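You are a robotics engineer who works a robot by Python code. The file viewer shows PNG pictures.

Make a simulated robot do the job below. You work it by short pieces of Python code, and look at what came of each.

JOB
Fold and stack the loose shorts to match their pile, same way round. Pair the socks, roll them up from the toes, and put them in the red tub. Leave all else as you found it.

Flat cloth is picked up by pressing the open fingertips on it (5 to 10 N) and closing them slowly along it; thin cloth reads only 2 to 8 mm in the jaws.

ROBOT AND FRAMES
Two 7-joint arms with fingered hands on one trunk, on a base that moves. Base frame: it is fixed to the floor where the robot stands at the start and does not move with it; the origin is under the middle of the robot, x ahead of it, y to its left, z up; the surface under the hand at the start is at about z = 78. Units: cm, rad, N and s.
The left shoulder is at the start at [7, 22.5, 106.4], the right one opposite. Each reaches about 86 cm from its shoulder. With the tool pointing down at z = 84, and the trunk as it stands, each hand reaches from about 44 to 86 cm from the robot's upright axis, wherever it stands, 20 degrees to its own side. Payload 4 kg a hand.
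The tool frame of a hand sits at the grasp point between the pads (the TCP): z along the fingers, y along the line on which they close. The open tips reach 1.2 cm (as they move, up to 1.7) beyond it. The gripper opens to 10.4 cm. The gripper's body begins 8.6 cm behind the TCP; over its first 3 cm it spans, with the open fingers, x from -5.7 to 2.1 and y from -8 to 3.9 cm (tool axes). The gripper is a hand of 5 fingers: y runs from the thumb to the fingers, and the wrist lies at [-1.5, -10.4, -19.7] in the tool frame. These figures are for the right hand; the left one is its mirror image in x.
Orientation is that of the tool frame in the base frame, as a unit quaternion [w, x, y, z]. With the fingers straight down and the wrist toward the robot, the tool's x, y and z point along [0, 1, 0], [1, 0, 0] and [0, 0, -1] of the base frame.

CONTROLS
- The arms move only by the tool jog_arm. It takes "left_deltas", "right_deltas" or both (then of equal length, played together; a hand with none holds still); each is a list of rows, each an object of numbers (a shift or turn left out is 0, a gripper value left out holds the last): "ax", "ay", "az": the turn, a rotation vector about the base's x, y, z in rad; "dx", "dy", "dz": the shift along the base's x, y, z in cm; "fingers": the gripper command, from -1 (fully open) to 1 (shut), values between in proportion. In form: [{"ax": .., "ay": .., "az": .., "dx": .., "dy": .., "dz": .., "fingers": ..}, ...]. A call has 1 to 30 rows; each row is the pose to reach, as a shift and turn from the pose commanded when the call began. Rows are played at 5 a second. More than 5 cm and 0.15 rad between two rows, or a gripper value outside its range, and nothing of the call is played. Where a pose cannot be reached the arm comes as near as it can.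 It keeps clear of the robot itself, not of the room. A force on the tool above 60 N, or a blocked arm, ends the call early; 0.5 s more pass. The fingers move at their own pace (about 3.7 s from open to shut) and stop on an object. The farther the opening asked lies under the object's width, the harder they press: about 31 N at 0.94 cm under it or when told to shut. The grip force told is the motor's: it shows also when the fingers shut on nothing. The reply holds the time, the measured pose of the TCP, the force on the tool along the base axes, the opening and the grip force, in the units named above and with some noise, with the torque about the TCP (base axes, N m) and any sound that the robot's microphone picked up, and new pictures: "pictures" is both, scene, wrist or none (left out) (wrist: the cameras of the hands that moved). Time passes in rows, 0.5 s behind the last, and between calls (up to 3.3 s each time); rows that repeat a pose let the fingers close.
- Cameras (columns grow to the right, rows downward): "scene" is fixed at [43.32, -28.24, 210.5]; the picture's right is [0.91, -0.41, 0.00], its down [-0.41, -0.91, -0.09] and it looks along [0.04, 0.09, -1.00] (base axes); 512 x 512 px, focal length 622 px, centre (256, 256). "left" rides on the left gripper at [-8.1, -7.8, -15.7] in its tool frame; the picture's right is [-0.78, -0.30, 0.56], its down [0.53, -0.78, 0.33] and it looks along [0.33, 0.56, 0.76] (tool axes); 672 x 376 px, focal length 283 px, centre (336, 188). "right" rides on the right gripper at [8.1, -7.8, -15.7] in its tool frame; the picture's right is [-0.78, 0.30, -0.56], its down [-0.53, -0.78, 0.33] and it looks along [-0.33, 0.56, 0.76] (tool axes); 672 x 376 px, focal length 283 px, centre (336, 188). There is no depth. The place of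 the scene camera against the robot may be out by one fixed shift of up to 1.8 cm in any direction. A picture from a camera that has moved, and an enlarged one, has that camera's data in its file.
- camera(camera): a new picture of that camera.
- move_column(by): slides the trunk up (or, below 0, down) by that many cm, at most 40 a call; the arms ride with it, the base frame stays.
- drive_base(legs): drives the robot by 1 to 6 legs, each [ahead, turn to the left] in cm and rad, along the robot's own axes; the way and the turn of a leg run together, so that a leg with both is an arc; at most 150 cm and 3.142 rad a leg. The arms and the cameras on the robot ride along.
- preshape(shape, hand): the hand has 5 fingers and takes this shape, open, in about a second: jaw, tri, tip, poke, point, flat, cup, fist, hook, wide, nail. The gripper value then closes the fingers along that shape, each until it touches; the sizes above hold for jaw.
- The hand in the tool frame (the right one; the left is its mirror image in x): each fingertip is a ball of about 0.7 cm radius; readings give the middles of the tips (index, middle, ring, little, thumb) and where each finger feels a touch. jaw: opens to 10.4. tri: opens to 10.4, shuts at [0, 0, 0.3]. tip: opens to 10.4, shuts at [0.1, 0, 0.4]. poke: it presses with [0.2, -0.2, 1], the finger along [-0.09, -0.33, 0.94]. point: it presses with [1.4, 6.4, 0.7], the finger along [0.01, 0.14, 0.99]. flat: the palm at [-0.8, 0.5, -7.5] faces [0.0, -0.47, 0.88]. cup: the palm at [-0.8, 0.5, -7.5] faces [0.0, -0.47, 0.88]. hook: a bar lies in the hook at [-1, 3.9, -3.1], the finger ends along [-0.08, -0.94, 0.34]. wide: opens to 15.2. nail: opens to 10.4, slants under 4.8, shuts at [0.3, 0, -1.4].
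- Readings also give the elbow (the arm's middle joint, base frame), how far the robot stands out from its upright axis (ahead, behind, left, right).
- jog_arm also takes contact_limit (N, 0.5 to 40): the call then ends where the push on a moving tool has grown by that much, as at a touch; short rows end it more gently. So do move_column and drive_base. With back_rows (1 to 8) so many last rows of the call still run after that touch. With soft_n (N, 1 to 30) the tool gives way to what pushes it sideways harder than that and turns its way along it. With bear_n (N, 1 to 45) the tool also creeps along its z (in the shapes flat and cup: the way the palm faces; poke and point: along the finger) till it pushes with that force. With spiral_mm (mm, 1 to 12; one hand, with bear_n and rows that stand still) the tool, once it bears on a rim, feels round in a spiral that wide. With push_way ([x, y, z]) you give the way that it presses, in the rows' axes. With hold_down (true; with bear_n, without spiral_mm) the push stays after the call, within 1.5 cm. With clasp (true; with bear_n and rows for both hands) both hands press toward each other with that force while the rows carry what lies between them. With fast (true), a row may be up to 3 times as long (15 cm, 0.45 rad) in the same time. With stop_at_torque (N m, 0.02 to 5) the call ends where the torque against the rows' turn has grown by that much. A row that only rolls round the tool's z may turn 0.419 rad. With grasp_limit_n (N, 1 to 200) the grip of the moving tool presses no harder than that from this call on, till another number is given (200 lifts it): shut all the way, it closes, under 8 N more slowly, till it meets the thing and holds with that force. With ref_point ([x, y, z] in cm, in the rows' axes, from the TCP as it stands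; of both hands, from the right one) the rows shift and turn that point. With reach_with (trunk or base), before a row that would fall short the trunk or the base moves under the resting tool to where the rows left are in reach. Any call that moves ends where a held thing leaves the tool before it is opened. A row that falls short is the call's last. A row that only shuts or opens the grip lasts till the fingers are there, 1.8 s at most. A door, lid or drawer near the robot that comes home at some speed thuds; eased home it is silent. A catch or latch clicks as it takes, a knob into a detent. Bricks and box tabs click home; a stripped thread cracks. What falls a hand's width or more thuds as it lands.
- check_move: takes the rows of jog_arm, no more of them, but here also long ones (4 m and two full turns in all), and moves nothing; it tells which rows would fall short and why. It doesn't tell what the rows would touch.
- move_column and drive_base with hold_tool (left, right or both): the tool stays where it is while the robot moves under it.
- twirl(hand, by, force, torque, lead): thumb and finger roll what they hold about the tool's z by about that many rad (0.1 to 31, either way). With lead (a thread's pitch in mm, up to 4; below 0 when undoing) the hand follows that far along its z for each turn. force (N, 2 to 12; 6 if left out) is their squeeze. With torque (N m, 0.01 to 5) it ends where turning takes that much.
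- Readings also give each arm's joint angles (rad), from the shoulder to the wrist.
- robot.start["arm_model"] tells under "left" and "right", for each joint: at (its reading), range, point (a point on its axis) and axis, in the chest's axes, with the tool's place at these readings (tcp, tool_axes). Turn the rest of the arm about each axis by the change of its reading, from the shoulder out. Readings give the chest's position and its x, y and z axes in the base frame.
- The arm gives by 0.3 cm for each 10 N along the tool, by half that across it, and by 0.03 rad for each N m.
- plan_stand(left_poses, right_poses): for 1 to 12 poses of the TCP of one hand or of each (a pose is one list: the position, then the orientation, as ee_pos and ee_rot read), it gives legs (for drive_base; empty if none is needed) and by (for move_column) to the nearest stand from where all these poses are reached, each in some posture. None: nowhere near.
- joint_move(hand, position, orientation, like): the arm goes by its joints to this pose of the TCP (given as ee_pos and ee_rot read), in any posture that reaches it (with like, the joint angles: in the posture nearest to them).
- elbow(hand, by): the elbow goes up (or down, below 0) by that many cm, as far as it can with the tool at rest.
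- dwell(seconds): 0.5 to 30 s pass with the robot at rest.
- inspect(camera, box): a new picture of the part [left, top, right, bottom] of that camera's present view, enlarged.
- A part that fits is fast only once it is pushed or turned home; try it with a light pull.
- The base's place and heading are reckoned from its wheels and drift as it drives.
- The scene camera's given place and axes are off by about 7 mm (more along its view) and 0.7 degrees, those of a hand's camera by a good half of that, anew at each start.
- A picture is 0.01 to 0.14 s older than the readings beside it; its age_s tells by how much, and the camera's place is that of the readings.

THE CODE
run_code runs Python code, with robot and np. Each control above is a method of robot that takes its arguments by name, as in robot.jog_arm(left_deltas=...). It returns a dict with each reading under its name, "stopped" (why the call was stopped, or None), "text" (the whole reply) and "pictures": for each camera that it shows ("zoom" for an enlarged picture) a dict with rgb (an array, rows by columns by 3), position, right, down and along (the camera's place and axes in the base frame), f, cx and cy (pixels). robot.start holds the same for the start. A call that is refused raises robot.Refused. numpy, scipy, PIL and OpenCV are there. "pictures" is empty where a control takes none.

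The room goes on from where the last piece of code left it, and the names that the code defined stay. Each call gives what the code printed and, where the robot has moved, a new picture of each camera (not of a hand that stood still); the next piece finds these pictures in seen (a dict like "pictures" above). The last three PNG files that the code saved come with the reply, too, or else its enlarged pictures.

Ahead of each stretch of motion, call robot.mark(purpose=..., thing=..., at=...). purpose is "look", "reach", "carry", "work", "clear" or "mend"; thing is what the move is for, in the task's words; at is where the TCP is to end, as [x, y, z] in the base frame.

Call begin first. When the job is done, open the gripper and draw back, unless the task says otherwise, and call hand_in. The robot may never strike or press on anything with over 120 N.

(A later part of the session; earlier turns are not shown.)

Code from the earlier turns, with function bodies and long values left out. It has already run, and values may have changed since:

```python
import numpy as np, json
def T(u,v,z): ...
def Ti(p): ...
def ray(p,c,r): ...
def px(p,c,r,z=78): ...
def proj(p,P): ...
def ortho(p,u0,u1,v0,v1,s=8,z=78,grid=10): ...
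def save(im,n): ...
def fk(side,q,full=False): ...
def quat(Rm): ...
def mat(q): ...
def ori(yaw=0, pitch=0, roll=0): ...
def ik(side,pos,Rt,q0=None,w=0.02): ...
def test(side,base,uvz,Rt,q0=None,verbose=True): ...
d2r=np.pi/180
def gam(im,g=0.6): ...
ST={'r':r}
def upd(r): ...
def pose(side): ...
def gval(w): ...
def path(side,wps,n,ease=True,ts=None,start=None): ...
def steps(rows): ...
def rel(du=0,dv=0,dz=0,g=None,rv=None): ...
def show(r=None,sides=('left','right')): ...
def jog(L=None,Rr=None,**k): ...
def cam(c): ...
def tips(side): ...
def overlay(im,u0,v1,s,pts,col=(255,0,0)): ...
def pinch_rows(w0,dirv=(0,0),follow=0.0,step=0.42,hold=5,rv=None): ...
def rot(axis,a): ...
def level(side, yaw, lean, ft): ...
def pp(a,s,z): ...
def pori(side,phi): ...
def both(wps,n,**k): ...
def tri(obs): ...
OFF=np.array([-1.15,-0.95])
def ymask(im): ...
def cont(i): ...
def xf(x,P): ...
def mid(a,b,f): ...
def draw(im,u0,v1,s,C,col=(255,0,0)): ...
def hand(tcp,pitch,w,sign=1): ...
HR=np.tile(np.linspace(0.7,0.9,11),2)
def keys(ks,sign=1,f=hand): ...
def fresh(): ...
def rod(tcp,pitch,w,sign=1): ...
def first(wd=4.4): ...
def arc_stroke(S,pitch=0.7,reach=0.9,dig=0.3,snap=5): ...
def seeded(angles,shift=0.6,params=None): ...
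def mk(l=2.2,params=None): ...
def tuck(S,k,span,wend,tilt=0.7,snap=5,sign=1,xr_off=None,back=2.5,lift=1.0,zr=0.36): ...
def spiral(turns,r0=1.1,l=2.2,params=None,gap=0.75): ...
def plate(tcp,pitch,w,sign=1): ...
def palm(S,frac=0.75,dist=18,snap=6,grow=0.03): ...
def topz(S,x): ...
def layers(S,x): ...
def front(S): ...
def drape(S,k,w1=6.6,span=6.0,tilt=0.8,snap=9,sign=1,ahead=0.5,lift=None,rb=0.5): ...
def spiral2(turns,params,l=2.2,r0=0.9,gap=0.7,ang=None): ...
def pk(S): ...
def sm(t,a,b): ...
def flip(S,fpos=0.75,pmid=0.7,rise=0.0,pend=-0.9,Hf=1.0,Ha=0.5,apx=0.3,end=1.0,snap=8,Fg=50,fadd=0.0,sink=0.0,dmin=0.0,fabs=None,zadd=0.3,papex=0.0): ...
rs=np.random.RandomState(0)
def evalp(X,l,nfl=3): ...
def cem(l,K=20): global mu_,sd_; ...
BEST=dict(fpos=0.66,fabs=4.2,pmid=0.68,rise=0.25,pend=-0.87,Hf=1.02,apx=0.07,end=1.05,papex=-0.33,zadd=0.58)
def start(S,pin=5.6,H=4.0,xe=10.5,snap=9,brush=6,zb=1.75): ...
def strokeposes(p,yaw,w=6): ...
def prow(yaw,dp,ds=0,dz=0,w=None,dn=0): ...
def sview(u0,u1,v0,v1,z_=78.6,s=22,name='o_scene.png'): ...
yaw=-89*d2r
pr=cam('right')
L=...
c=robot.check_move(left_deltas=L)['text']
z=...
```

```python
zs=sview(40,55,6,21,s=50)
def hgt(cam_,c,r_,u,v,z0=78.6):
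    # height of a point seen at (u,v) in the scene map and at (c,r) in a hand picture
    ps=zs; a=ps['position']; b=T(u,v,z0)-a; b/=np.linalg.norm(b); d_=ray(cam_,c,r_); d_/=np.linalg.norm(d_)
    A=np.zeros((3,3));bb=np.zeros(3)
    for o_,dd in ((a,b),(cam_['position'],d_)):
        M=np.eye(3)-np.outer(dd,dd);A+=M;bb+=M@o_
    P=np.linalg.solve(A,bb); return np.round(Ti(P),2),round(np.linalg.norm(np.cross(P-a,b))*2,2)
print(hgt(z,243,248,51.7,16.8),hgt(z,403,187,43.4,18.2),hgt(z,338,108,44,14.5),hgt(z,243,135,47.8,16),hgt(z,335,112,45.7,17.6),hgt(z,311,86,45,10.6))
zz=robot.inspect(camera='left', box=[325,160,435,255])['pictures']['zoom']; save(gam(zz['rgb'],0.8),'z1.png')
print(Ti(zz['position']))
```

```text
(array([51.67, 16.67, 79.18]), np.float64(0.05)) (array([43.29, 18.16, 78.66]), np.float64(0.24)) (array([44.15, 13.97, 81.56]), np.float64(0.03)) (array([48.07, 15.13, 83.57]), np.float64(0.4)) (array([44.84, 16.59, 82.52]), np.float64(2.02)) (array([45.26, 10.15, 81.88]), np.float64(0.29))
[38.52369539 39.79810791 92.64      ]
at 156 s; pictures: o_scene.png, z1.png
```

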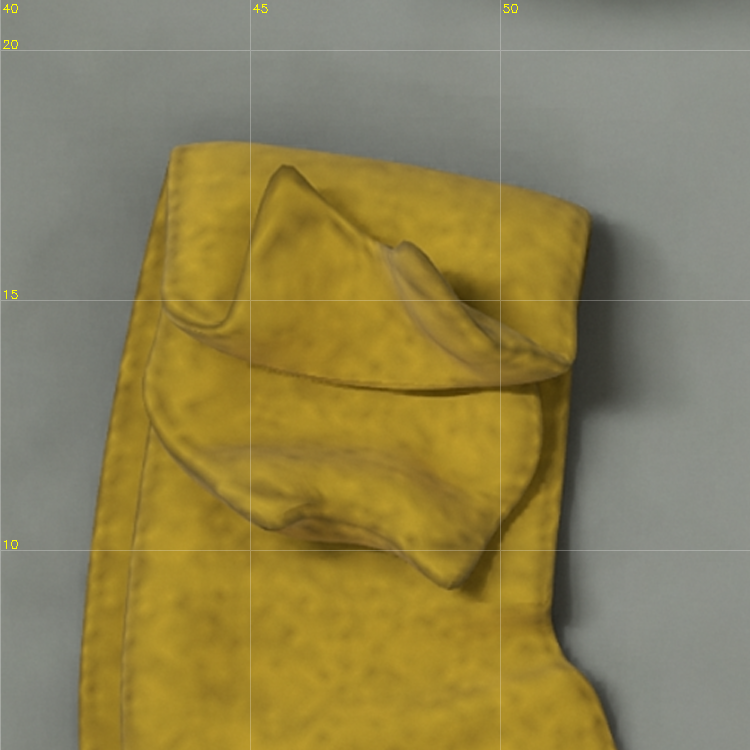

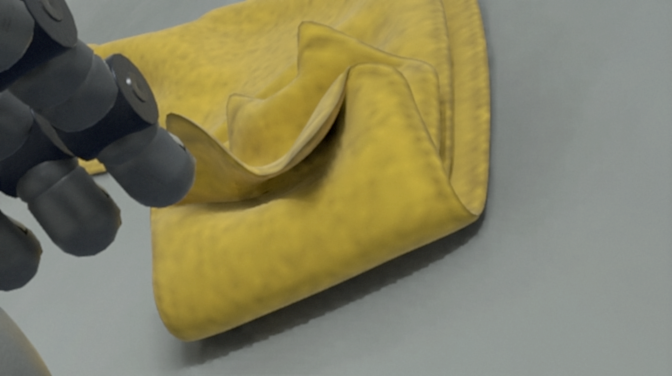

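```python
def balls(p0,yaw,Tb,Fb,dn=0):
    d=np.array([np.cos(yaw),np.sin(yaw)]); n=np.array([-d[1],d[0]]); Tb=np.array(Tb,float);Fb=np.array(Fb,float)
    dv=Fb-Tb; L_=np.hypot(*dv); p=np.arctan2(dv[1],dv[0])+0.1/L_; c=(Tb+Fb)/2-0.35*np.array([np.sin(p),-np.cos(p)])
    return ((*(np.array(p0)+d*c[0]+n*dn),c[1]),ori(yaw,p),max(L_-1.45,0.0))
def run(L,**k):
    c=robot.check_move(left_deltas=L)['text']; print(steps(L),'ok' if c.startswith('every') else c[:400])
    if c.startswith('every'): return jog(L,**k)
def zl(p,name='z1.png',hw=100,hh=80):
    pl=cam('left'); uv=proj(pl,T(*p)); b=[int(max(0,uv[0]-hw)),int(max(0,uv[1]-hh)),int(min(672,uv[0]+hw)),int(min(376,uv[1]+hh))]
    z=robot.inspect(camera='left', box=b)['pictures']['zoom']; save(gam(z['rgb'],0.8),name); return z
yaw=-97*d2r; p0=(47.3,17.7)
robot.mark(purpose='work',thing='the paired socks, rolling up: second turn',at=list(T(47.3,7,81.3)))
L=path('left',[balls(p0,yaw,(-3.8,79.9),(0.9,81.9)),balls(p0,yaw,(-1.5,79.1),(3.5,80.8)),balls(p0,yaw,(-1.2,78.95),(3.9,79.6))],10,ts=[0,0.45,0.75,1])
r=run(L); print(tips('left').round(2),[l for l in r['text'].split('\n') if 'ouch' in l])
z=zl((47,16,79.5))
```

```text
(np.float64(1.45), np.float64(0.078)) ok
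t 158.1 stopped None chest [  4.8  -0.4 112.3] hd -3.0
left [47.1  16.37 79.7 ] y [-0.12 -0.98  0.15] z [-0.02 -0.15 -0.99] F [ 1.  -0.3  3. ] w 3.9 grip 0.1 elbow [ 28.  50. 105.] q [1.1, 1.14, -1.456, 1.89, 2.039, -0.915, -1.216]
[[46.14 13.88 79.66]
 [47.89 13.64 79.7 ]
 [49.55 13.45 80.01]
 [51.09 13.3  81.31]
 [47.47 19.   78.93]] []
at 158 s; pictures: scene, left, z1.png
```

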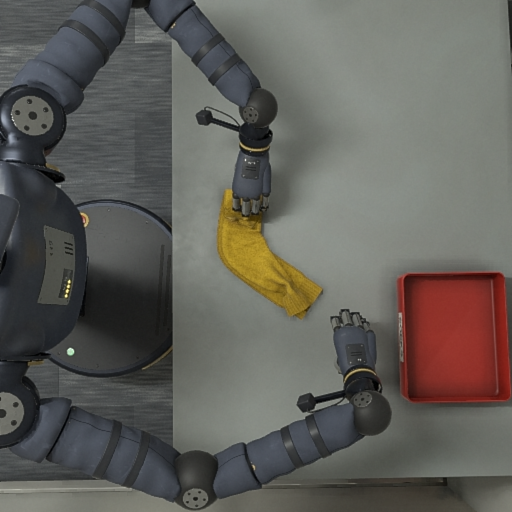

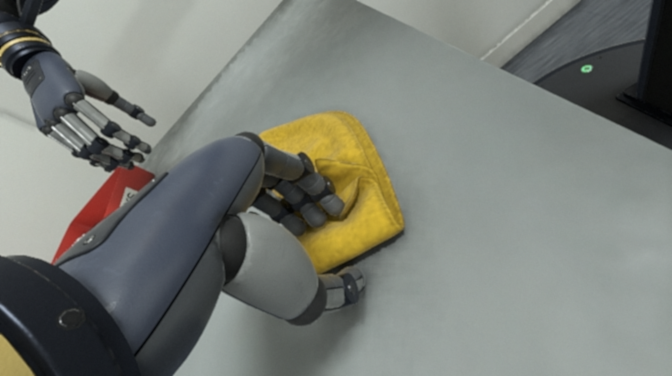

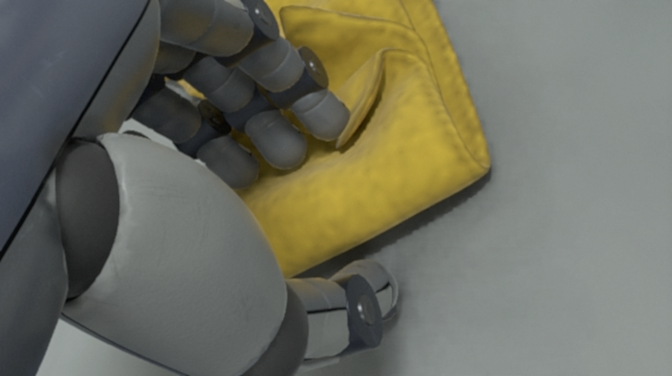

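```python
L=path('left',[balls(p0,yaw,(0.3,78.93),(3.7,79.7)),balls(p0,yaw,(1.2,78.97),(3.5,80.0)),balls(p0,yaw,(1.8,79.1),(3.4,80.3))],10,ts=[0,0.4,0.7,1],ease=False)
for x in L:
    if x['fingers']>gval(1.3): x['fingers']=1.0
L+= [dict(L[-1])]*3
r=run(L,grasp_limit_n=10); print(tips('left').round(2),[l for l in r['text'].split('\n') if 'ouch' in l])
z=zl((47,15,79.8))
```

```text
(np.float64(0.17), np.float64(0.08)) ok
t 161.9 stopped None chest [  4.8  -0.4 112.3] hd -3.0
left [47.04 15.38 79.92] y [-0.1  -0.76  0.64] z [-0.08 -0.63 -0.77] F [-0.2  0.5  1.8] w 1.05 grip 10.0 elbow [ 26.  50. 101.] q [0.744, 1.103, -1.216, 1.62, 2.683, -1.072, -1.874]
  | left_mean force: [-0.1, 0.58, 1.86]
  | right_mean force: [-2.78, 0.05, 1.35]
[[46.34 14.32 80.35]
 [47.95 14.27 80.4 ]
 [49.73 14.39 80.35]
 [51.27 14.84 81.51]
 [47.04 15.83 79.41]] []
at 162 s; pictures: scene, left, z1.png
```

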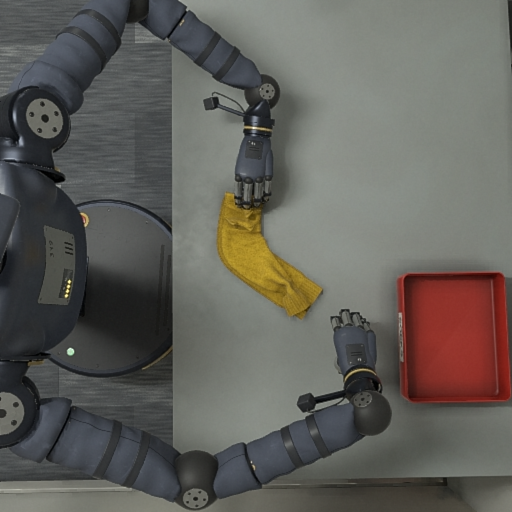

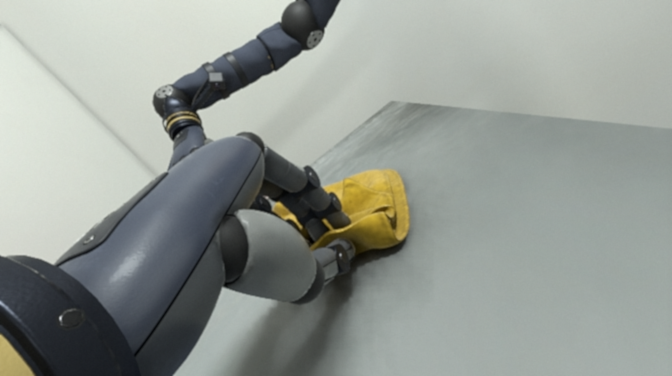

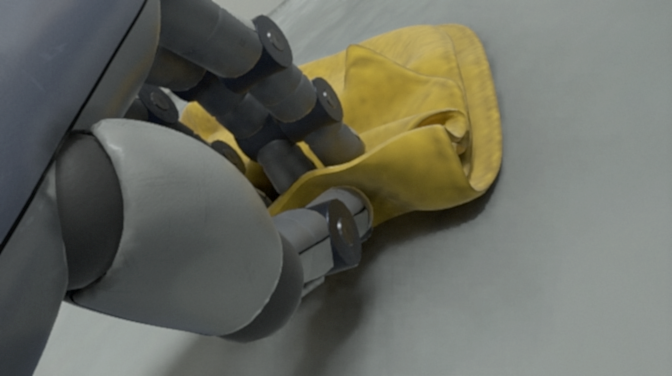

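```python
L=path('left',[((47,14.6,82.3),ori(-96*d2r,0.4),None),((47,12.2,84.0),ori(-93*d2r,-0.3),None),((47,9.8,83.0),ori(-90*d2r,-0.75),None),((47.1,7.8,81.4),ori(-88*d2r,-0.87),None)],18,ts=[0,0.22,0.55,0.82,1])
r=run(L)
z=zl((47,10,80))
```

```text
(np.float64(0.68), np.float64(0.158)) ok
Traceback (most recent call last):
  File "code77", line 2, in <module>
    r=run(L)
  File "code75", line 7, in run
    if c.startswith('every'): return jog(L,**k)
                                     ~~~^^^^^^^
  File "code13", line 49, in jog
    r=upd(robot.jog_arm(**a,**k)); show(r,[s for s,x in (('left',L),('right',Rr)) if x is not None]); return r
          ~~~~~~~~~~~~~^^^^^^^^^
Refused: row 8 steps farther than a row can; nothing moved
at 162 s; pictures: scene
```

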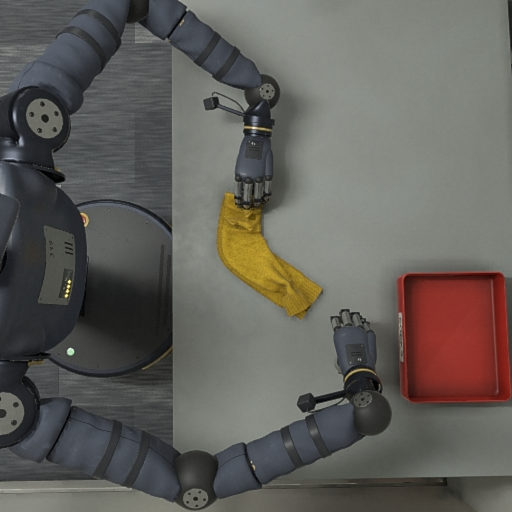

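```python
L=path('left',[((47,14.6,82.3),ori(-96*d2r,0.4),None),((47,12.2,84.0),ori(-93*d2r,-0.3),None),((47,9.8,83.0),ori(-90*d2r,-0.75),None),((47.1,7.8,81.4),ori(-88*d2r,-0.87),None)],20,ts=[0,0.22,0.57,0.83,1])
r=run(L)
z=zl((47,10,80))
```

```text
(np.float64(0.64), np.float64(0.133)) ok
t 166.4 stopped None chest [  4.8  -0.5 112.2] hd -3.0
left [47.09  7.74 81.33] y [ 0.03 -0.64 -0.76] z [-0.03  0.76 -0.64] F [0.1 0.5 1.5] w 0.9 grip 10.1 elbow [ 45.  30. 108.] q [1.438, 0.358, -1.73, 1.778, 1.396, -1.621, -0.033]
at 166 s; pictures: scene, left, z1.png
```

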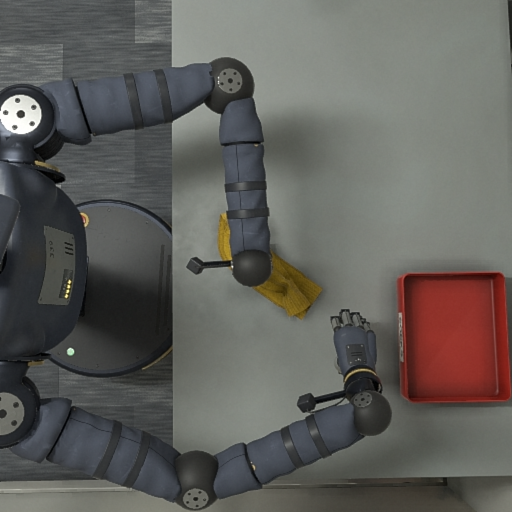

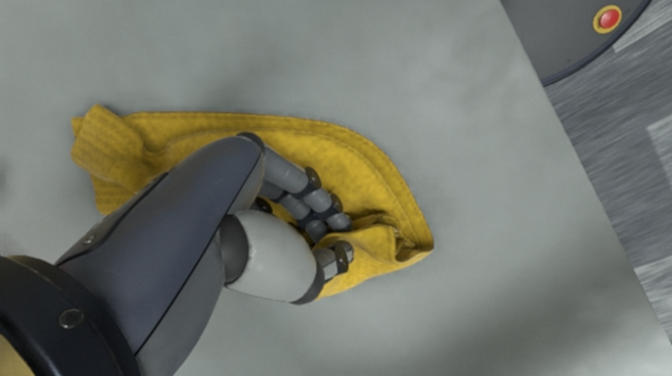

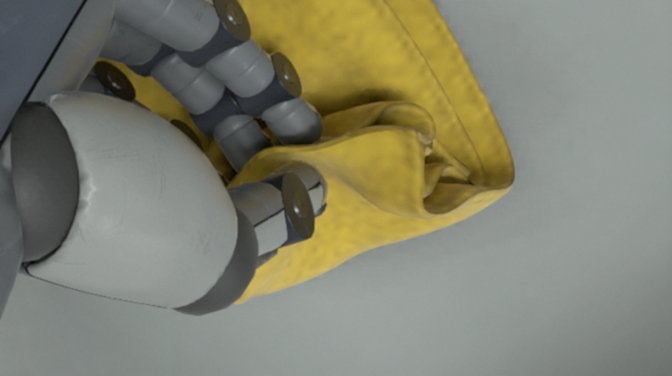

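```python
yaw=-88*d2r
L=path('left',[((47.1,7.4,82.0),ori(yaw,-0.87),2.8),((47.1,4.0,82.4),ori(yaw,-0.8),3.2),((47.1,3.5,86),ori(yaw,-0.45),3.8),((47,10,87.5),ori(yaw,0.1),4.4),((46.5,18.5,84),ori(yaw,0.45),5.0)],23,ts=[0,0.17,0.34,0.5,0.75,1],ease=False)
r=run(L)
z=zl((47,9,79.5)); zs=sview(37,67,-13,17,s=26)
```

```text
(np.float64(1.91), np.float64(0.115)) ok
t 171.5 stopped None chest [  4.8  -0.4 112.4] hd -3.0
left [46.48 18.57 84.04] y [ 0.03 -0.9   0.44] z [ 0.02 -0.44 -0.9 ] F [-0.   0.3  1.6] w 4.88 grip 0.1 elbow [ 22.  53. 106.] q [0.747, 1.316, -1.107, 1.906, 2.438, -0.864, -1.511]
at 171 s; pictures: scene, left, z1.png, o_scene.png
```

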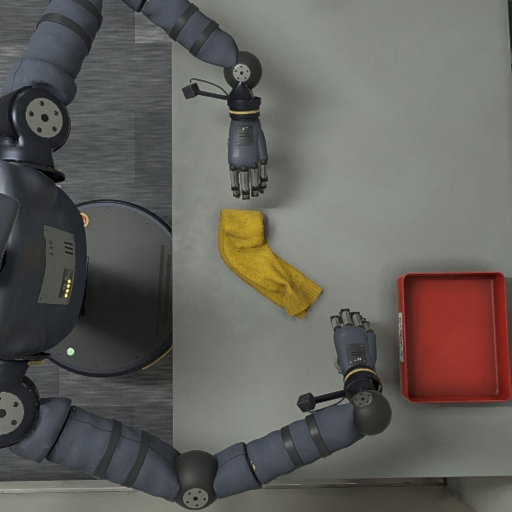

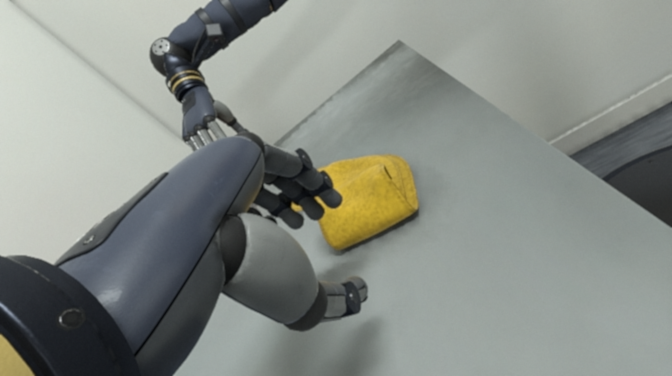

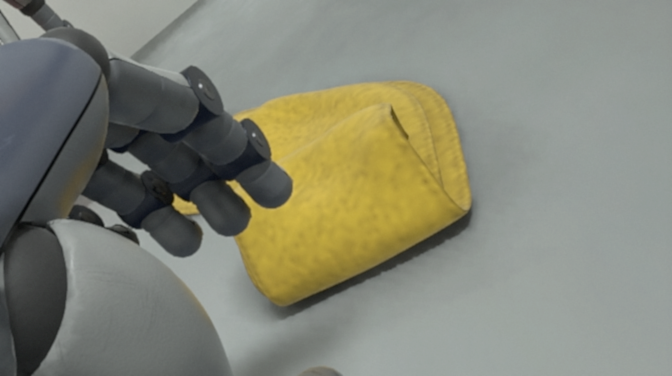

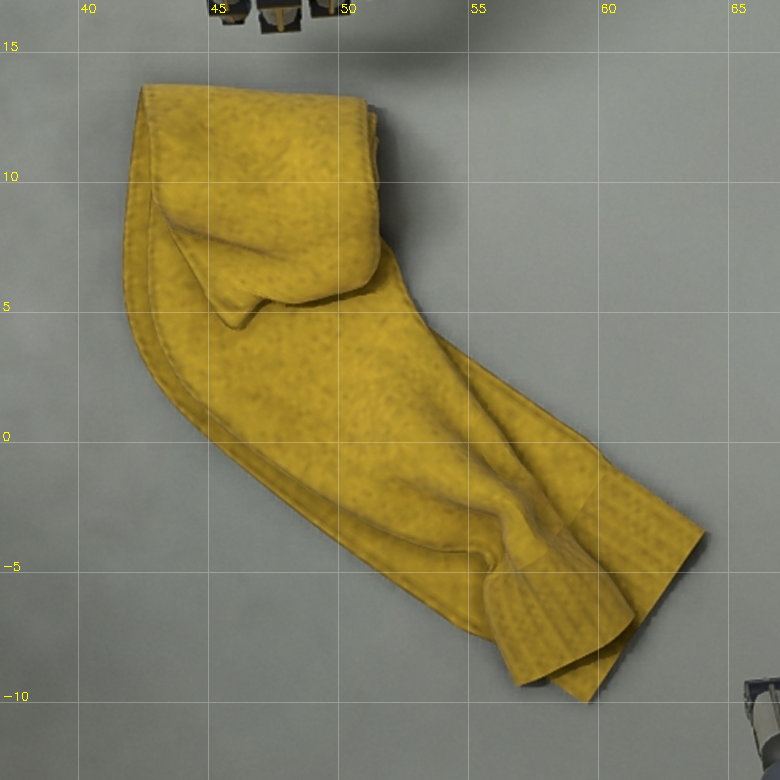

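```python
robot.mark(purpose='clear',thing='the socks, making room for the roll',at=list(T(63,-24,85)))
Rt=ori(108*d2r,0.35)
Rr=path('right',[((63,-24,85),Rt,None)],7)
c=robot.check_move(right_deltas=Rr)['text']; print(steps(Rr),c[:200])
test('right',(4.8,-0.4,-3*d2r,112.3),(63,-24,85),Rt,ST['r']['right_joint angles'])
def zr(p,name='z2.png',hw=60,hh=34):
    pl=cam('right'); uv=proj(pl,T(*p)); b=[int(max(0,uv[0]-hw)),int(max(0,uv[1]-hh)),int(min(672,uv[0]+hw)),int(min(376,uv[1]+hh))]
    z=robot.inspect(camera='right', box=b)['pictures']['zoom']; save(gam(z['rgb'],0.7),name); return z
if c.startswith('every'):
    r=jog(None,Rr); z2=zr((47,8,80))
```

```text
(np.float64(1.79), np.float64(0.075)) every row is in reach
right fingertips at the last pose, as now bent (base frame): [[47.5, -43.3, 86.2], [49.2, -43.5, 86.2], [50.9, -43.8, 86.4], [52.3, -44.3, 87.9], [47.2, -51.7, 83.2]]
right (4.8, -0.4, -0.05235987755982989, 112.3) (63, -24, 85) err 0.00 q [ 1.19  0.44 -0.92  0.6   1.95 -1.82 -1.78] elbow [ 39. -37. 102.] reach 62
t 173.3 stopped None chest [  4.8  -0.4 112.4] hd -3.0
right [ 62.93 -23.92  85.01] y [-0.29  0.89  0.35] z [-0.11  0.33 -0.94] F [-0.7  1.6  0.3] w 7.25 grip 0.0 elbow [ 39. -38. 102.] q [1.182, 0.449, -0.911, 0.606, 1.957, -1.817, -1.77]
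at 173 s; pictures: scene, right, z2.png
```

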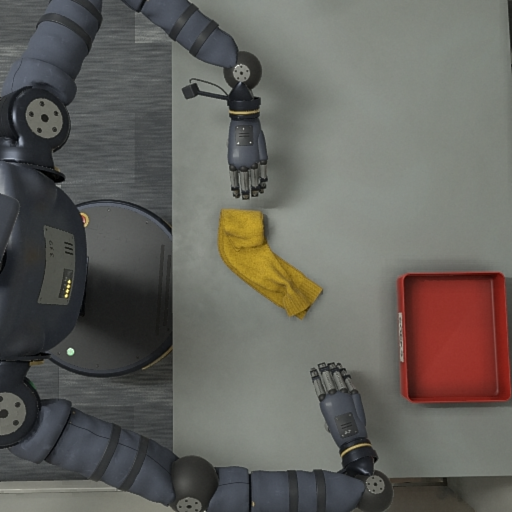

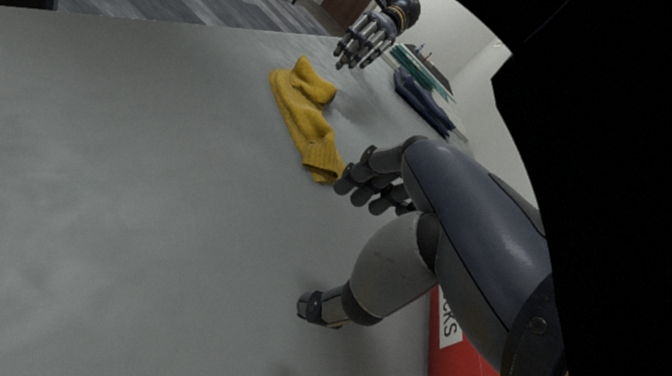

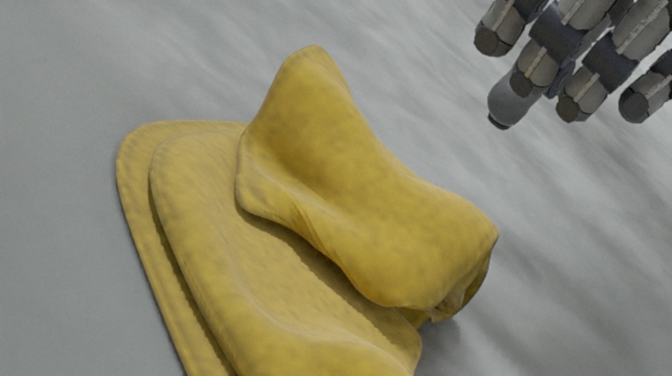

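```python
def snug(S,fz0=0.6,fz1=2.0,span1=5.0,pmid=0.6,Hf=1.0,apx=0.5,end=5.0,pend=-0.87,papex=-0.3,zadd=0.6,snap=8,Fg=50,dmin=1.45,rise=0.25):
    xr,xf_,h=pk(S).T; w=xf_-xr; B=S.B; one=np.ones(B); st={}; Tt=6.0; dt=0.007
    def fun(t,F):
        t*=Tt
        fr=np.zeros((B,2)) if F is None else F[:,:11].sum(1); ff=np.zeros((B,2)) if F is None else F[:,11:].sum(1)
        if t<=1.4:
            a=sm(t,0.4,1.4); up=(1-sm(t,0,0.4))*(h+1); z0=np.maximum(fz0*h+0.5,1.4)
            Rp=np.c_[xr-1.2+1.0*a,0.72+up]; Fp=np.c_[xf_+1.1+(np.minimum(xr-0.2+span1,xf_)-xf_-1.1)*a,z0+(fz1-z0)*a+up]; dv=Fp-Rp
            st['d']=np.hypot(*dv.T); st['p']=np.arctan2(dv[:,1],dv[:,0]); st['p0']=st['p'].copy(); c=(Fp+Rp)/2; st['c0']=c.copy()
        else:
            p=st['p']; g=np.minimum(-(fr[:,0]*np.cos(p)+fr[:,1]*np.sin(p)),ff[:,0]*np.cos(p)+ff[:,1]*np.sin(p))
            if t<4.6: st['d']=np.maximum(st['d']-np.where(g<Fg,4*dt,np.where(g>2*Fg,-2*dt,0)),dmin); st['dh']=st['d'].copy()
            else: st['d']=np.minimum(st['d']+6*dt,st['dh']+2.5)
            if t<=2.5:
                a=sm(t,1.4,2.2); st['p']=st['p0']+(pmid-st['p0'])*a; c=np.c_[st['c0'][:,0],0.72+rise*sm(t,1.8,2.4)+st['d']/2*np.sin(st['p'])]; st['c']=c.copy()
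            else:
                a=sm(t,2.5,3.4); b=sm(t,3.4,4.5); st['p']=(pmid+(papex-pmid)*a+(pend-papex)*sm(t,3.4,4.1))*one; zend=1.35+st['dh']/2*np.sin(-pend)+zadd
                xa=st['c'][:,0]+apx+2; za=st['c'][:,1]+Hf*3; xe=xa+end
                c=np.c_[st['c'][:,0]+(xa-st['c'][:,0])*a+(xe-xa)*b+5*sm(t,4.9,5.7),st['c'][:,1]+(za-st['c'][:,1])*np.sin(a*np.pi/2)+(zend-za)*b+0.8*sm(t,4.6,4.9)+7*sm(t,5.6,6.0)]
        p=st['p']; om=(p-st.get('pp',p))/dt; st['pp']=p.copy()
        return hand(c-0.33*np.c_[np.sin(p),-np.cos(p)],p,st['d']-1.44),om
    S.run(fun,Tt,HR,snap=snap)
PAR=[(2.0,0.7,0.8,0.5,1.2),(2.5,0.5,0.8,0.5,1.2),(3.0,0.5,0.6,0.5,1.2),(2.5,1.0,0.6,0.6,1.0),(2.5,0.3,1.0,0.4,1.5),(3.0,0.3,0.8,0.6,1.0)]
def init(P,l=2.2): return spiral2(0,P,l=l,ang=[2.3,0.4,0.7,0.2,2.4,0.3] if l>2 else [1.8,0.8,0.3,0.6,0.2,1.4,1.2,0.1])
S=init(PAR); print(S.wind().round(2),pk(S).round(1).tolist())
for nm in ('sim.png','sim2.png','sim3.png'):
    snug(S,snap=10,end=3.5); print(S.wind().round(2),np.diff(pk(S)[:,:2]).ravel().round(1)); save(S.image(W=14,sc=9),nm); S.frames=S.frames[-1:]
```

```text
[1. 1. 1. 1. 1. 1.] [[12.9, 21.2, 2.4], [12.9, 21.0, 2.8], [12.9, 20.9, 2.9], [13.0, 21.0, 2.8], [12.9, 20.9, 2.9], [13.0, 20.8, 3.1]]
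[1.46 1.44 1.42 1.56 1.46 1.59] [7.  6.6 6.  6.3 6.5 6.1]
[1.42 1.41 1.37 1.82 1.37 1.78] [7.2 8.1 7.7 7.9 8.2 6.4]
[1.54 1.51 1.54 2.   1.5  1.75] [8.5 7.1 6.5 8.6 8.3 7.4]
at 173 s; pictures: sim.png, sim2.png, sim3.png
```

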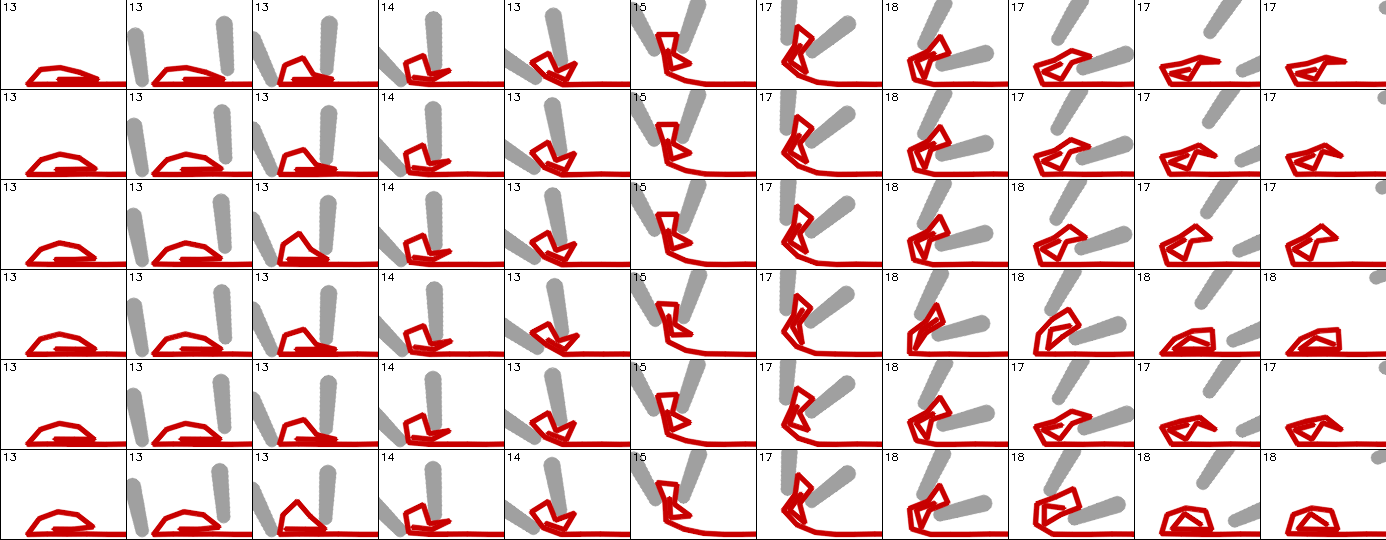

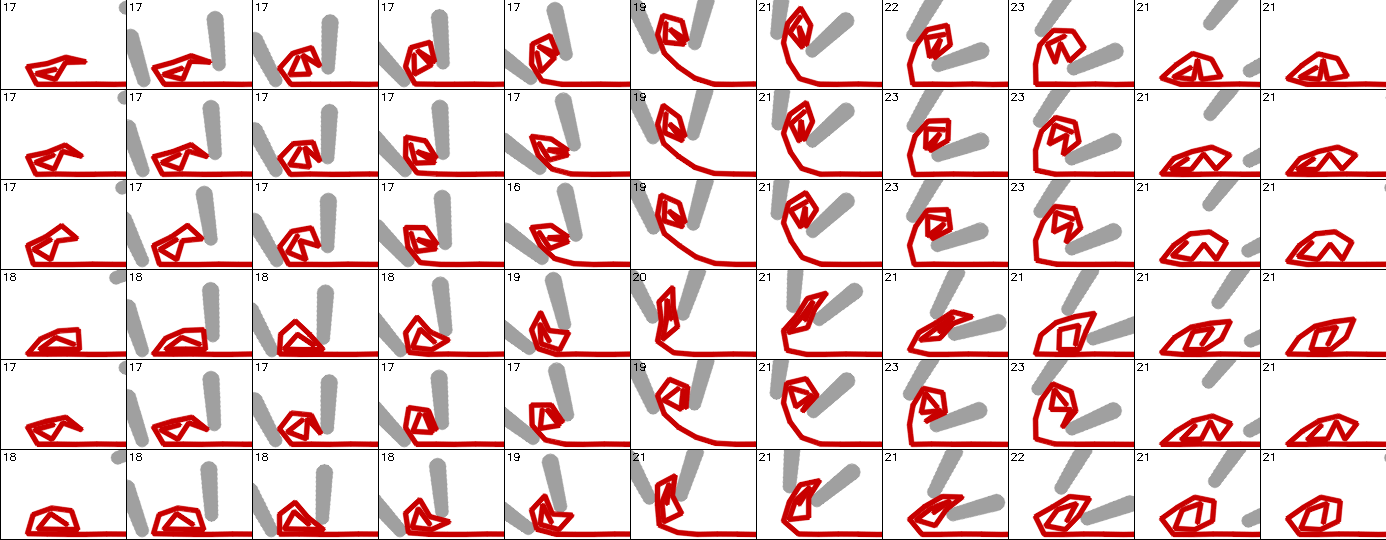

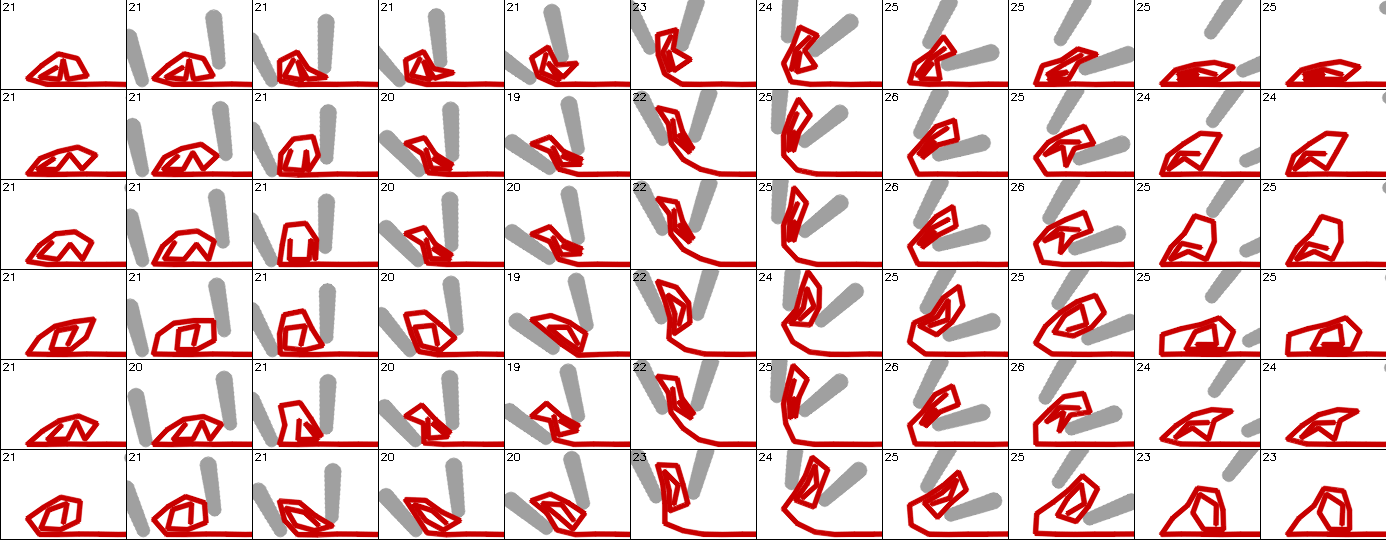

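```python
def stroke(S,fx=1.0,fz0=0.6,fz1=2.0,span1=5.0,pmid=0.6,Hf=1.0,apx=0.5,end=5.0,pend=-0.87,papex=-0.3,zadd=0.6,wup=0.0,wopen=2.5,snap=0,Fg=50,rise=0.25,tadv=1.0):
    xr,xf_,h=pk(S).T; w=xf_-xr; B=S.B; one=np.ones(B); st={}; Tt=6.0; dt=0.007
    def fun(t,F):
        t*=Tt
        fr=np.zeros((B,2)) if F is None else F[:,:11].sum(1); ff=np.zeros((B,2)) if F is None else F[:,11:].sum(1)
        if t<=1.4:
            a=sm(t,0.4,1.4); up=(1-sm(t,0,0.4))*(h+1); z0=np.maximum(fz0*h+0.5,1.4); x0=xr+fx*(w+1.1)
            st['dz']=np.maximum(st.get('dz',0*one)+np.where(ff[:,1]>30,10*dt,-3*dt),0)
            Rp=np.c_[xr-1.2+tadv*a,0.72+up]; Fp=np.c_[x0+(np.minimum(xr-1.2+tadv+span1,x0)-x0)*a,z0+(fz1-z0)*a+up+st['dz']]; dv=Fp-Rp
            st['d']=np.hypot(*dv.T); st['p']=np.arctan2(dv[:,1],dv[:,0]); st['p0']=st['p'].copy(); c=(Fp+Rp)/2; st['c0']=c.copy()
        else:
            p=st['p']; g=np.minimum(-(fr[:,0]*np.cos(p)+fr[:,1]*np.sin(p)),ff[:,0]*np.cos(p)+ff[:,1]*np.sin(p))
            if t<4.6: st['d']=np.maximum(st['d']-np.where(g<Fg,4*dt,np.where(g>2*Fg,-2*dt,0)),1.45); st['dh']=st['d'].copy()
            else: st['d']=np.minimum(st['d']+6*dt,st['dh']+wopen)
            if t<=2.5:
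                a=sm(t,1.4,2.2); st['p']=st['p0']+(pmid-st['p0'])*a; c=np.c_[st['c0'][:,0],0.72+rise*sm(t,1.8,2.4)+st['d']/2*np.sin(st['p'])]; st['c']=c.copy()
            else:
                a=sm(t,2.5,3.4); b=sm(t,3.4,4.5); st['p']=(pmid+(papex-pmid)*a+(pend-papex)*sm(t,3.4,4.1))*one; zend=1.35+st['dh']/2*np.sin(-pend)+zadd
                xa=st['c'][:,0]+apx+2; za=st['c'][:,1]+Hf*3; xe=xa+end; e=sm(t,4.9,5.7)
                c=np.c_[st['c'][:,0]+(xa-st['c'][:,0])*a+(xe-xa)*b+5*e,st['c'][:,1]+(za-st['c'][:,1])*np.sin(a*np.pi/2)+(zend-za)*b+0.38*wopen*sm(t,4.6,4.9)+wup*e+7*sm(t,5.6,6.0)]
        p=st['p']; om=(p-st.get('pp',p))/dt; st['pp']=p.copy()
        return hand(c-0.33*np.c_[np.sin(p),-np.cos(p)],p,st['d']-1.44),om
    S.run(fun,Tt,HR,snap=snap)
S=init(PAR)
for k in range(3):
    flip(S,snap=0,**BEST); print('flip',S.wind().round(2),np.diff(pk(S)[:,:2]).ravel().round(1))
names=['fx','fz0','fz1','span1','pmid','Hf','apx','end','papex','zadd','wup','wopen','tadv']
lo_=np.array([0.4,0.2,1.3,3,0.1,0.3,-1.5,2,-0.8,0.1,-0.3,0.5,0]);hi_=np.array([1.05,1.0,3.5,7,0.75,2.0,3,9,0.4,2,3,3,3])
mu_=np.array([0.8,0.6,2.0,4.5,0.6,1.1,0.5,5,-0.3,0.5,0.5,1.8,1.2]);sd_=(hi_-lo_)/4; LOG2=[]
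def cem2(l,K=20,n=2):
    global mu_,sd_
    X=np.clip(mu_+sd_*rs.randn(K,len(mu_)),lo_,hi_); X[0]=mu_
    S=init(PAR*K,l); kw={m:np.repeat(X[:,i],6) for i,m in enumerate(names)}; w0=S.wind()
    for k in range(n): stroke(S,**kw)
    g=np.nan_to_num(S.wind()-w0).reshape(K,6); wd=np.diff(pk(S)[:,:2]).reshape(K,6); sc=(g-0.1*np.maximum(wd-6,0)).mean(1); LOG2.append((l,X,g,wd,sc))
    el=np.argsort(-sc)[:6]; mu_=0.4*mu_+0.6*X[el].mean(0); sd_=0.6*sd_+0.4*X[el].std(0)
    print(l,'mean',g[0].round(1),wd[0].round(1),'best',sc[el[:3]].round(2),g[el[0]].round(1),wd[el[0]].round(1),dict(zip(names,mu_.round(2).tolist())))
for l in (2.2,1.6,2.2,1.6): cem2(l)
```

```text
flip [1.46 1.41 1.37 1.58 1.63 1.33] [8.  7.7 7.7 8.6 8.4 7.5]
flip [2.   1.97 1.89 2.05 1.98 1.48] [ 9.7  7.7  8.1  9.  10.6  9.4]
flip [2.   2.   2.03 2.09 2.1  1.95] [10.6 10.2  9.2 12.8 12.3 11.8]
2.2 mean [0.5 0.7 1.  1.  0.6 0.7] [9.9 7.4 8.4 7.9 7.6 7.3] best [0.7  0.69 0.65] [1.1 0.7 0.6 1.  0.6 0.8] [6.5 6.7 7.6 7.8 7.3 6.1] {'fx': 0.77, 'fz0': 0.6, 'fz1': 1.85, 'span1': 4.4, 'pmid': 0.6, 'Hf': 1.28, 'apx': 0.46, 'end': 4.76, 'papex': -0.2, 'zadd': 0.5, 'wup': 0.35, 'wopen': 1.84, 'tadv': 1.36}
1.6 mean [0.3 0.3 0.7 0.4 0.5 0.5] [ 5.8  5.8  8.4  7.5  6.3 10. ] best [0.32 0.3  0.26] [0.3 0.3 0.7 0.4 0.5 0.5] [ 5.8  5.8  8.4  7.5  6.3 10. ] {'fx': 0.75, 'fz0': 0.61, 'fz1': 1.98, 'span1': 4.58, 'pmid': 0.61, 'Hf': 1.26, 'apx': 0.28, 'end': 4.4, 'papex': -0.17, 'zadd': 0.45, 'wup': 0.64, 'wopen': 1.89, 'tadv': 1.35}
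2.2 mean [1.  1.  1.  0.9 0.8 0.7] [8.8 8.2 8.3 5.4 7.5 6.9] best [0.91 0.81 0.73] [1.  1.  1.  0.9 1.  1. ] [6.7 6.9 6.6 6.5 8.  6.4] {'fx': 0.73, 'fz0': 0.61, 'fz1': 1.91, 'span1': 4.38, 'pmid': 0.63, 'Hf': 1.16, 'apx': 0.47, 'end': 4.75, 'papex': -0.17, 'zadd': 0.41, 'wup': 0.7, 'wopen': 1.93, 'tadv': 1.31}
1.6 mean [0.4 0.3 0.7 0.7 0.4 0.6] [5.8 5.5 8.2 9.8 9.7 9.4] best [0.39 0.35 0.31] [0.5 0.8 0.6 0.5 0.5 0.6] [4.8 8.3 9.  6.8 9.  9.5] {'fx': 0.73, 'fz0': 0.6, 'fz1': 1.93, 'span1': 4.29, 'pmid': 0.64, 'Hf': 1.16, 'apx': 0.27, 'end': 4.55, 'papex': -0.12, 'zadd': 0.28, 'wup': 0.66, 'wopen': 1.99, 'tadv': 1.39}
at 173 s; pictures: none, as the robot has not moved
```

```python
print(hgt(z2,240,205,46,4.5),hgt(z2,310,47,43.3,8.7),hgt(z2,420,312,51.0,6.1),hgt(z2,497,235,51.4,10),hgt(z2,345,270,48.3,5.3))
print(hgt(z,467,212,42.5,13.7),hgt(z,280,306,51.2,13.2),hgt(z,390,105,43.3,8.7))
pl=cam('left'); print(Ti(pl['position']))
zz=robot.inspect(camera='right', box=[275,45,350,120])['pictures']['zoom']; save(gam(zz['rgb'],0.7),'z2.png')
```

```text
(array([45.96,  4.46, 78.87]), np.float64(0.1)) (array([43.63,  8.23, 82.39]), np.float64(0.29)) (array([51.27,  6.01, 79.81]), np.float64(0.57)) (array([51.34,  9.5 , 82.03]), np.float64(0.05)) (array([48.75,  5.32, 79.33]), np.float64(0.91))
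(array([42.36, 13.64, 78.75]), np.float64(0.31)) (array([51.05, 13.09, 78.72]), np.float64(0.34)) (array([43.24,  8.31, 81.16]), np.float64(0.39))
[37.8295018  32.16901915 94.86      ]
at 173 s; pictures: z2.png
```

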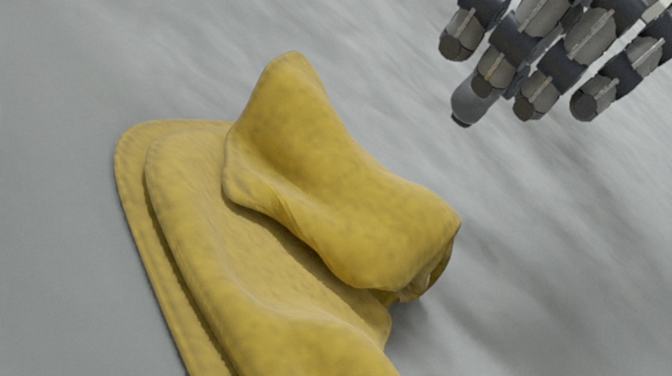

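```python
yaw=-90*d2r; p0=(46.9,13.5)
robot.mark(purpose='work',thing='the paired socks, rolling up: third turn',at=list(T(49,2,82)))
L=path('left',[balls(p0,yaw,(-2.4,83.2),(6.5,85.2)),balls(p0,yaw,(-1.3,81.5),(9.7,82.3)),balls(p0,yaw,(-1.2,78.98),(9.9,79.55))],13,ts=[0,0.42,0.72,1],ease=False)
r=run(L); print(tips('left').round(2),[l for l in r['text'].split('\n') if 'ouch' in l])
z=zl((47,9,79.5),hw=110,hh=110); z2=zr((47,8,80),hw=50,hh=40)
```

```text
(np.float64(1.66), np.float64(0.047)) ok
t 176.2 stopped None chest [  4.8  -0.4 112.3] hd -3.0
left [46.95  9.16 79.61] y [-0.   -1.    0.06] z [-0.   -0.06 -1.  ] F [ 0.9 -0.1  2.8] w 9.67 grip 0.1 elbow [ 32.  47. 103.] q [1.075, 0.974, -1.414, 1.997, 1.639, -0.855, -0.679]
[[46.29  3.73 79.52]
 [48.05  3.64 79.61]
 [49.66  3.58 79.98]
 [51.24  3.76 81.81]
 [46.94 14.7  78.92]] []
at 176 s; pictures: scene, left, z1.png, z2.png
```

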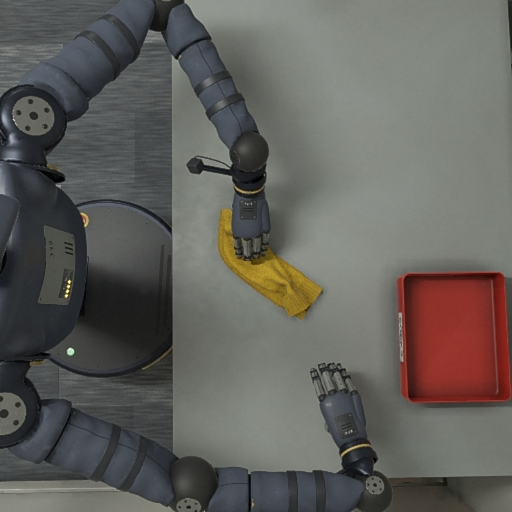

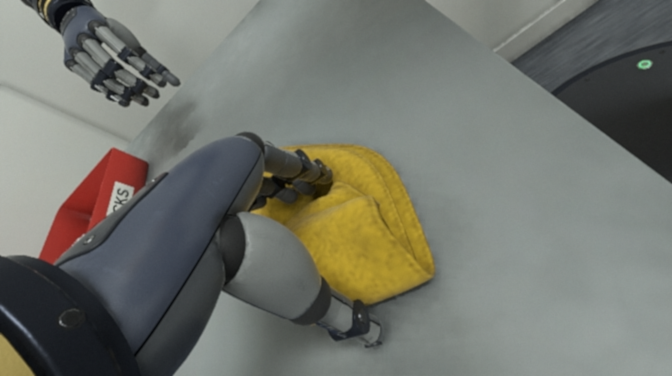

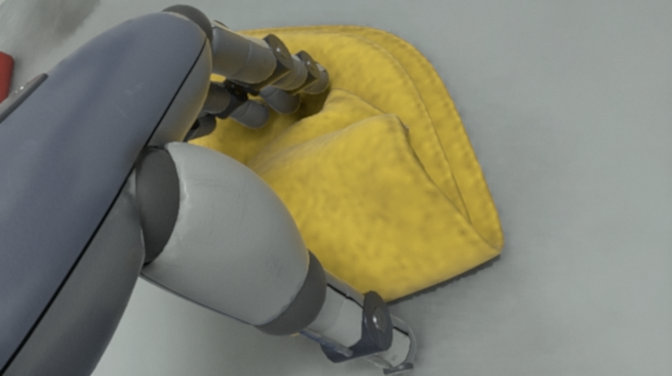

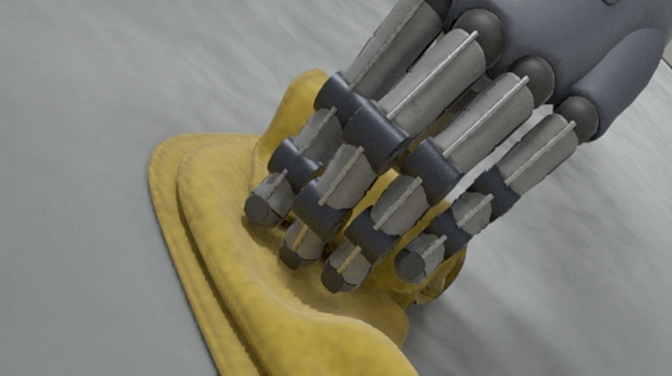

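```python
L=path('left',[balls(p0,yaw,(-0.7,78.98),(7.6,79.6)),balls(p0,yaw,(-0.3,78.96),(5.0,79.85))],12,ts=[0,0.45,1],ease=False)
r=run(L); print(tips('left').round(2),[l for l in r['text'].split('\n') if 'ouch' in l])
z=zl((47,11,80),hw=100,hh=90); z2=zr((47,9,80.5),hw=50,hh=40)
```

```text
(np.float64(0.17), np.float64(0.02)) ok
t 179.0 stopped None chest [  4.8  -0.4 112.3] hd -3.0
left [46.9  11.23 79.72] y [-0.   -0.98  0.18] z [-0.   -0.18 -0.98] F [-0.5 -2.2  0.6] w 3.28 grip 2.0 elbow [ 29.  49. 103.] q [0.984, 1.068, -1.347, 1.972, 1.841, -0.796, -0.929]
[[46.27  9.08 79.78]
 [47.99  8.91 79.79]
 [49.61  9.37 80.07]
 [51.17  9.23 81.28]
 [46.76 12.96 79.27]] []
at 179 s; pictures: scene, left, z1.png, z2.png
```

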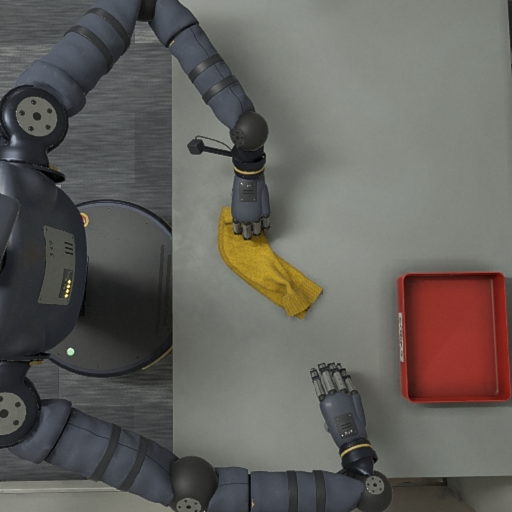

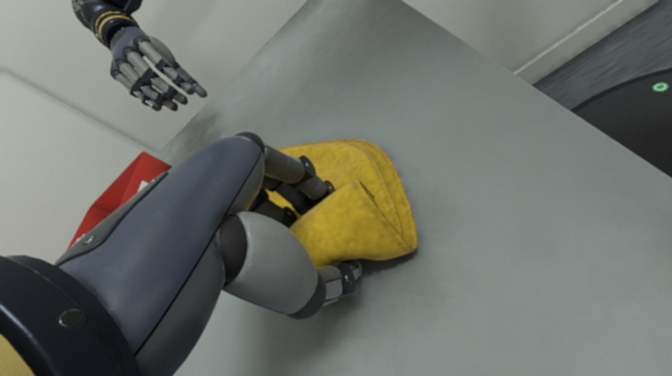

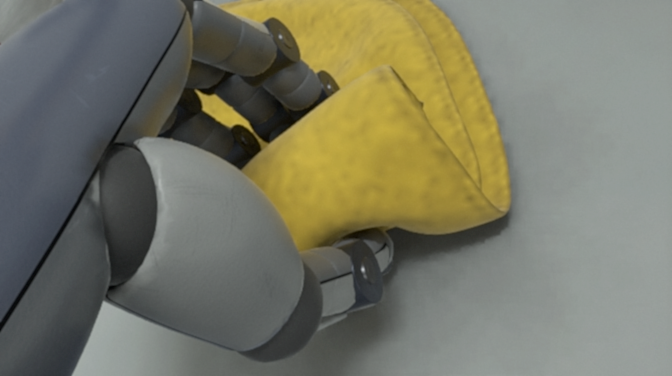

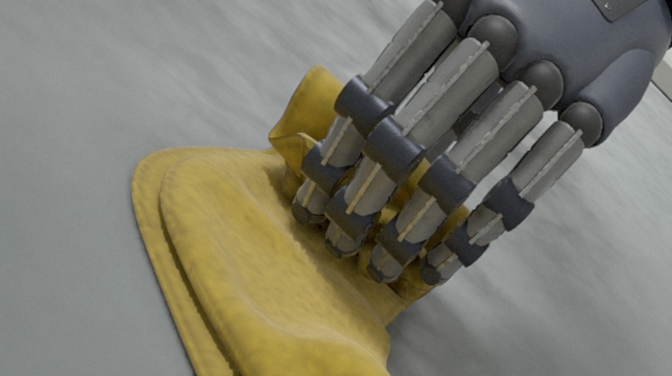

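```python
L=path('left',[((46.9,10.9,80.0),ori(yaw,0.42),None),((46.9,10.6,80.15),ori(yaw,0.6),None)],6,ease=False)
for x,w in zip(L,(2.9,2.5,2.0,1.5,0,0)): x['fingers']=gval(w)
L+=[dict(L[-1])]*2
r=run(L,grasp_limit_n=8); print(tips('left').round(2),[l for l in r['text'].split('\n') if 'ouch' in l])
z=zl((47,11,80),hw=100,hh=90); z2=zr((47,9,80.5),hw=50,hh=40)
```

```text
(np.float64(0.13), np.float64(0.07)) ok
t 181.8 stopped None chest [  4.8  -0.4 112.4] hd -3.0
left [46.85 10.58 80.17] y [ 0.   -0.82  0.57] z [ 0.   -0.57 -0.82] F [ 0.4 -1.2  1.1] w 1.33 grip 7.9 elbow [25. 49. 99.] q [0.648, 1.084, -1.107, 1.819, 2.461, -0.784, -1.621]
  | left_mean force: [-0.14, -1.35, 1.26]
  | right_mean force: [-0.3, 2.21, 1.38]
[[46.29  9.27 80.59]
 [47.99  9.33 80.71]
 [49.68  9.68 80.67]
 [51.07 10.3  81.82]
 [46.67 11.23 79.55]] []
at 182 s; pictures: scene, left, z1.png, z2.png
```

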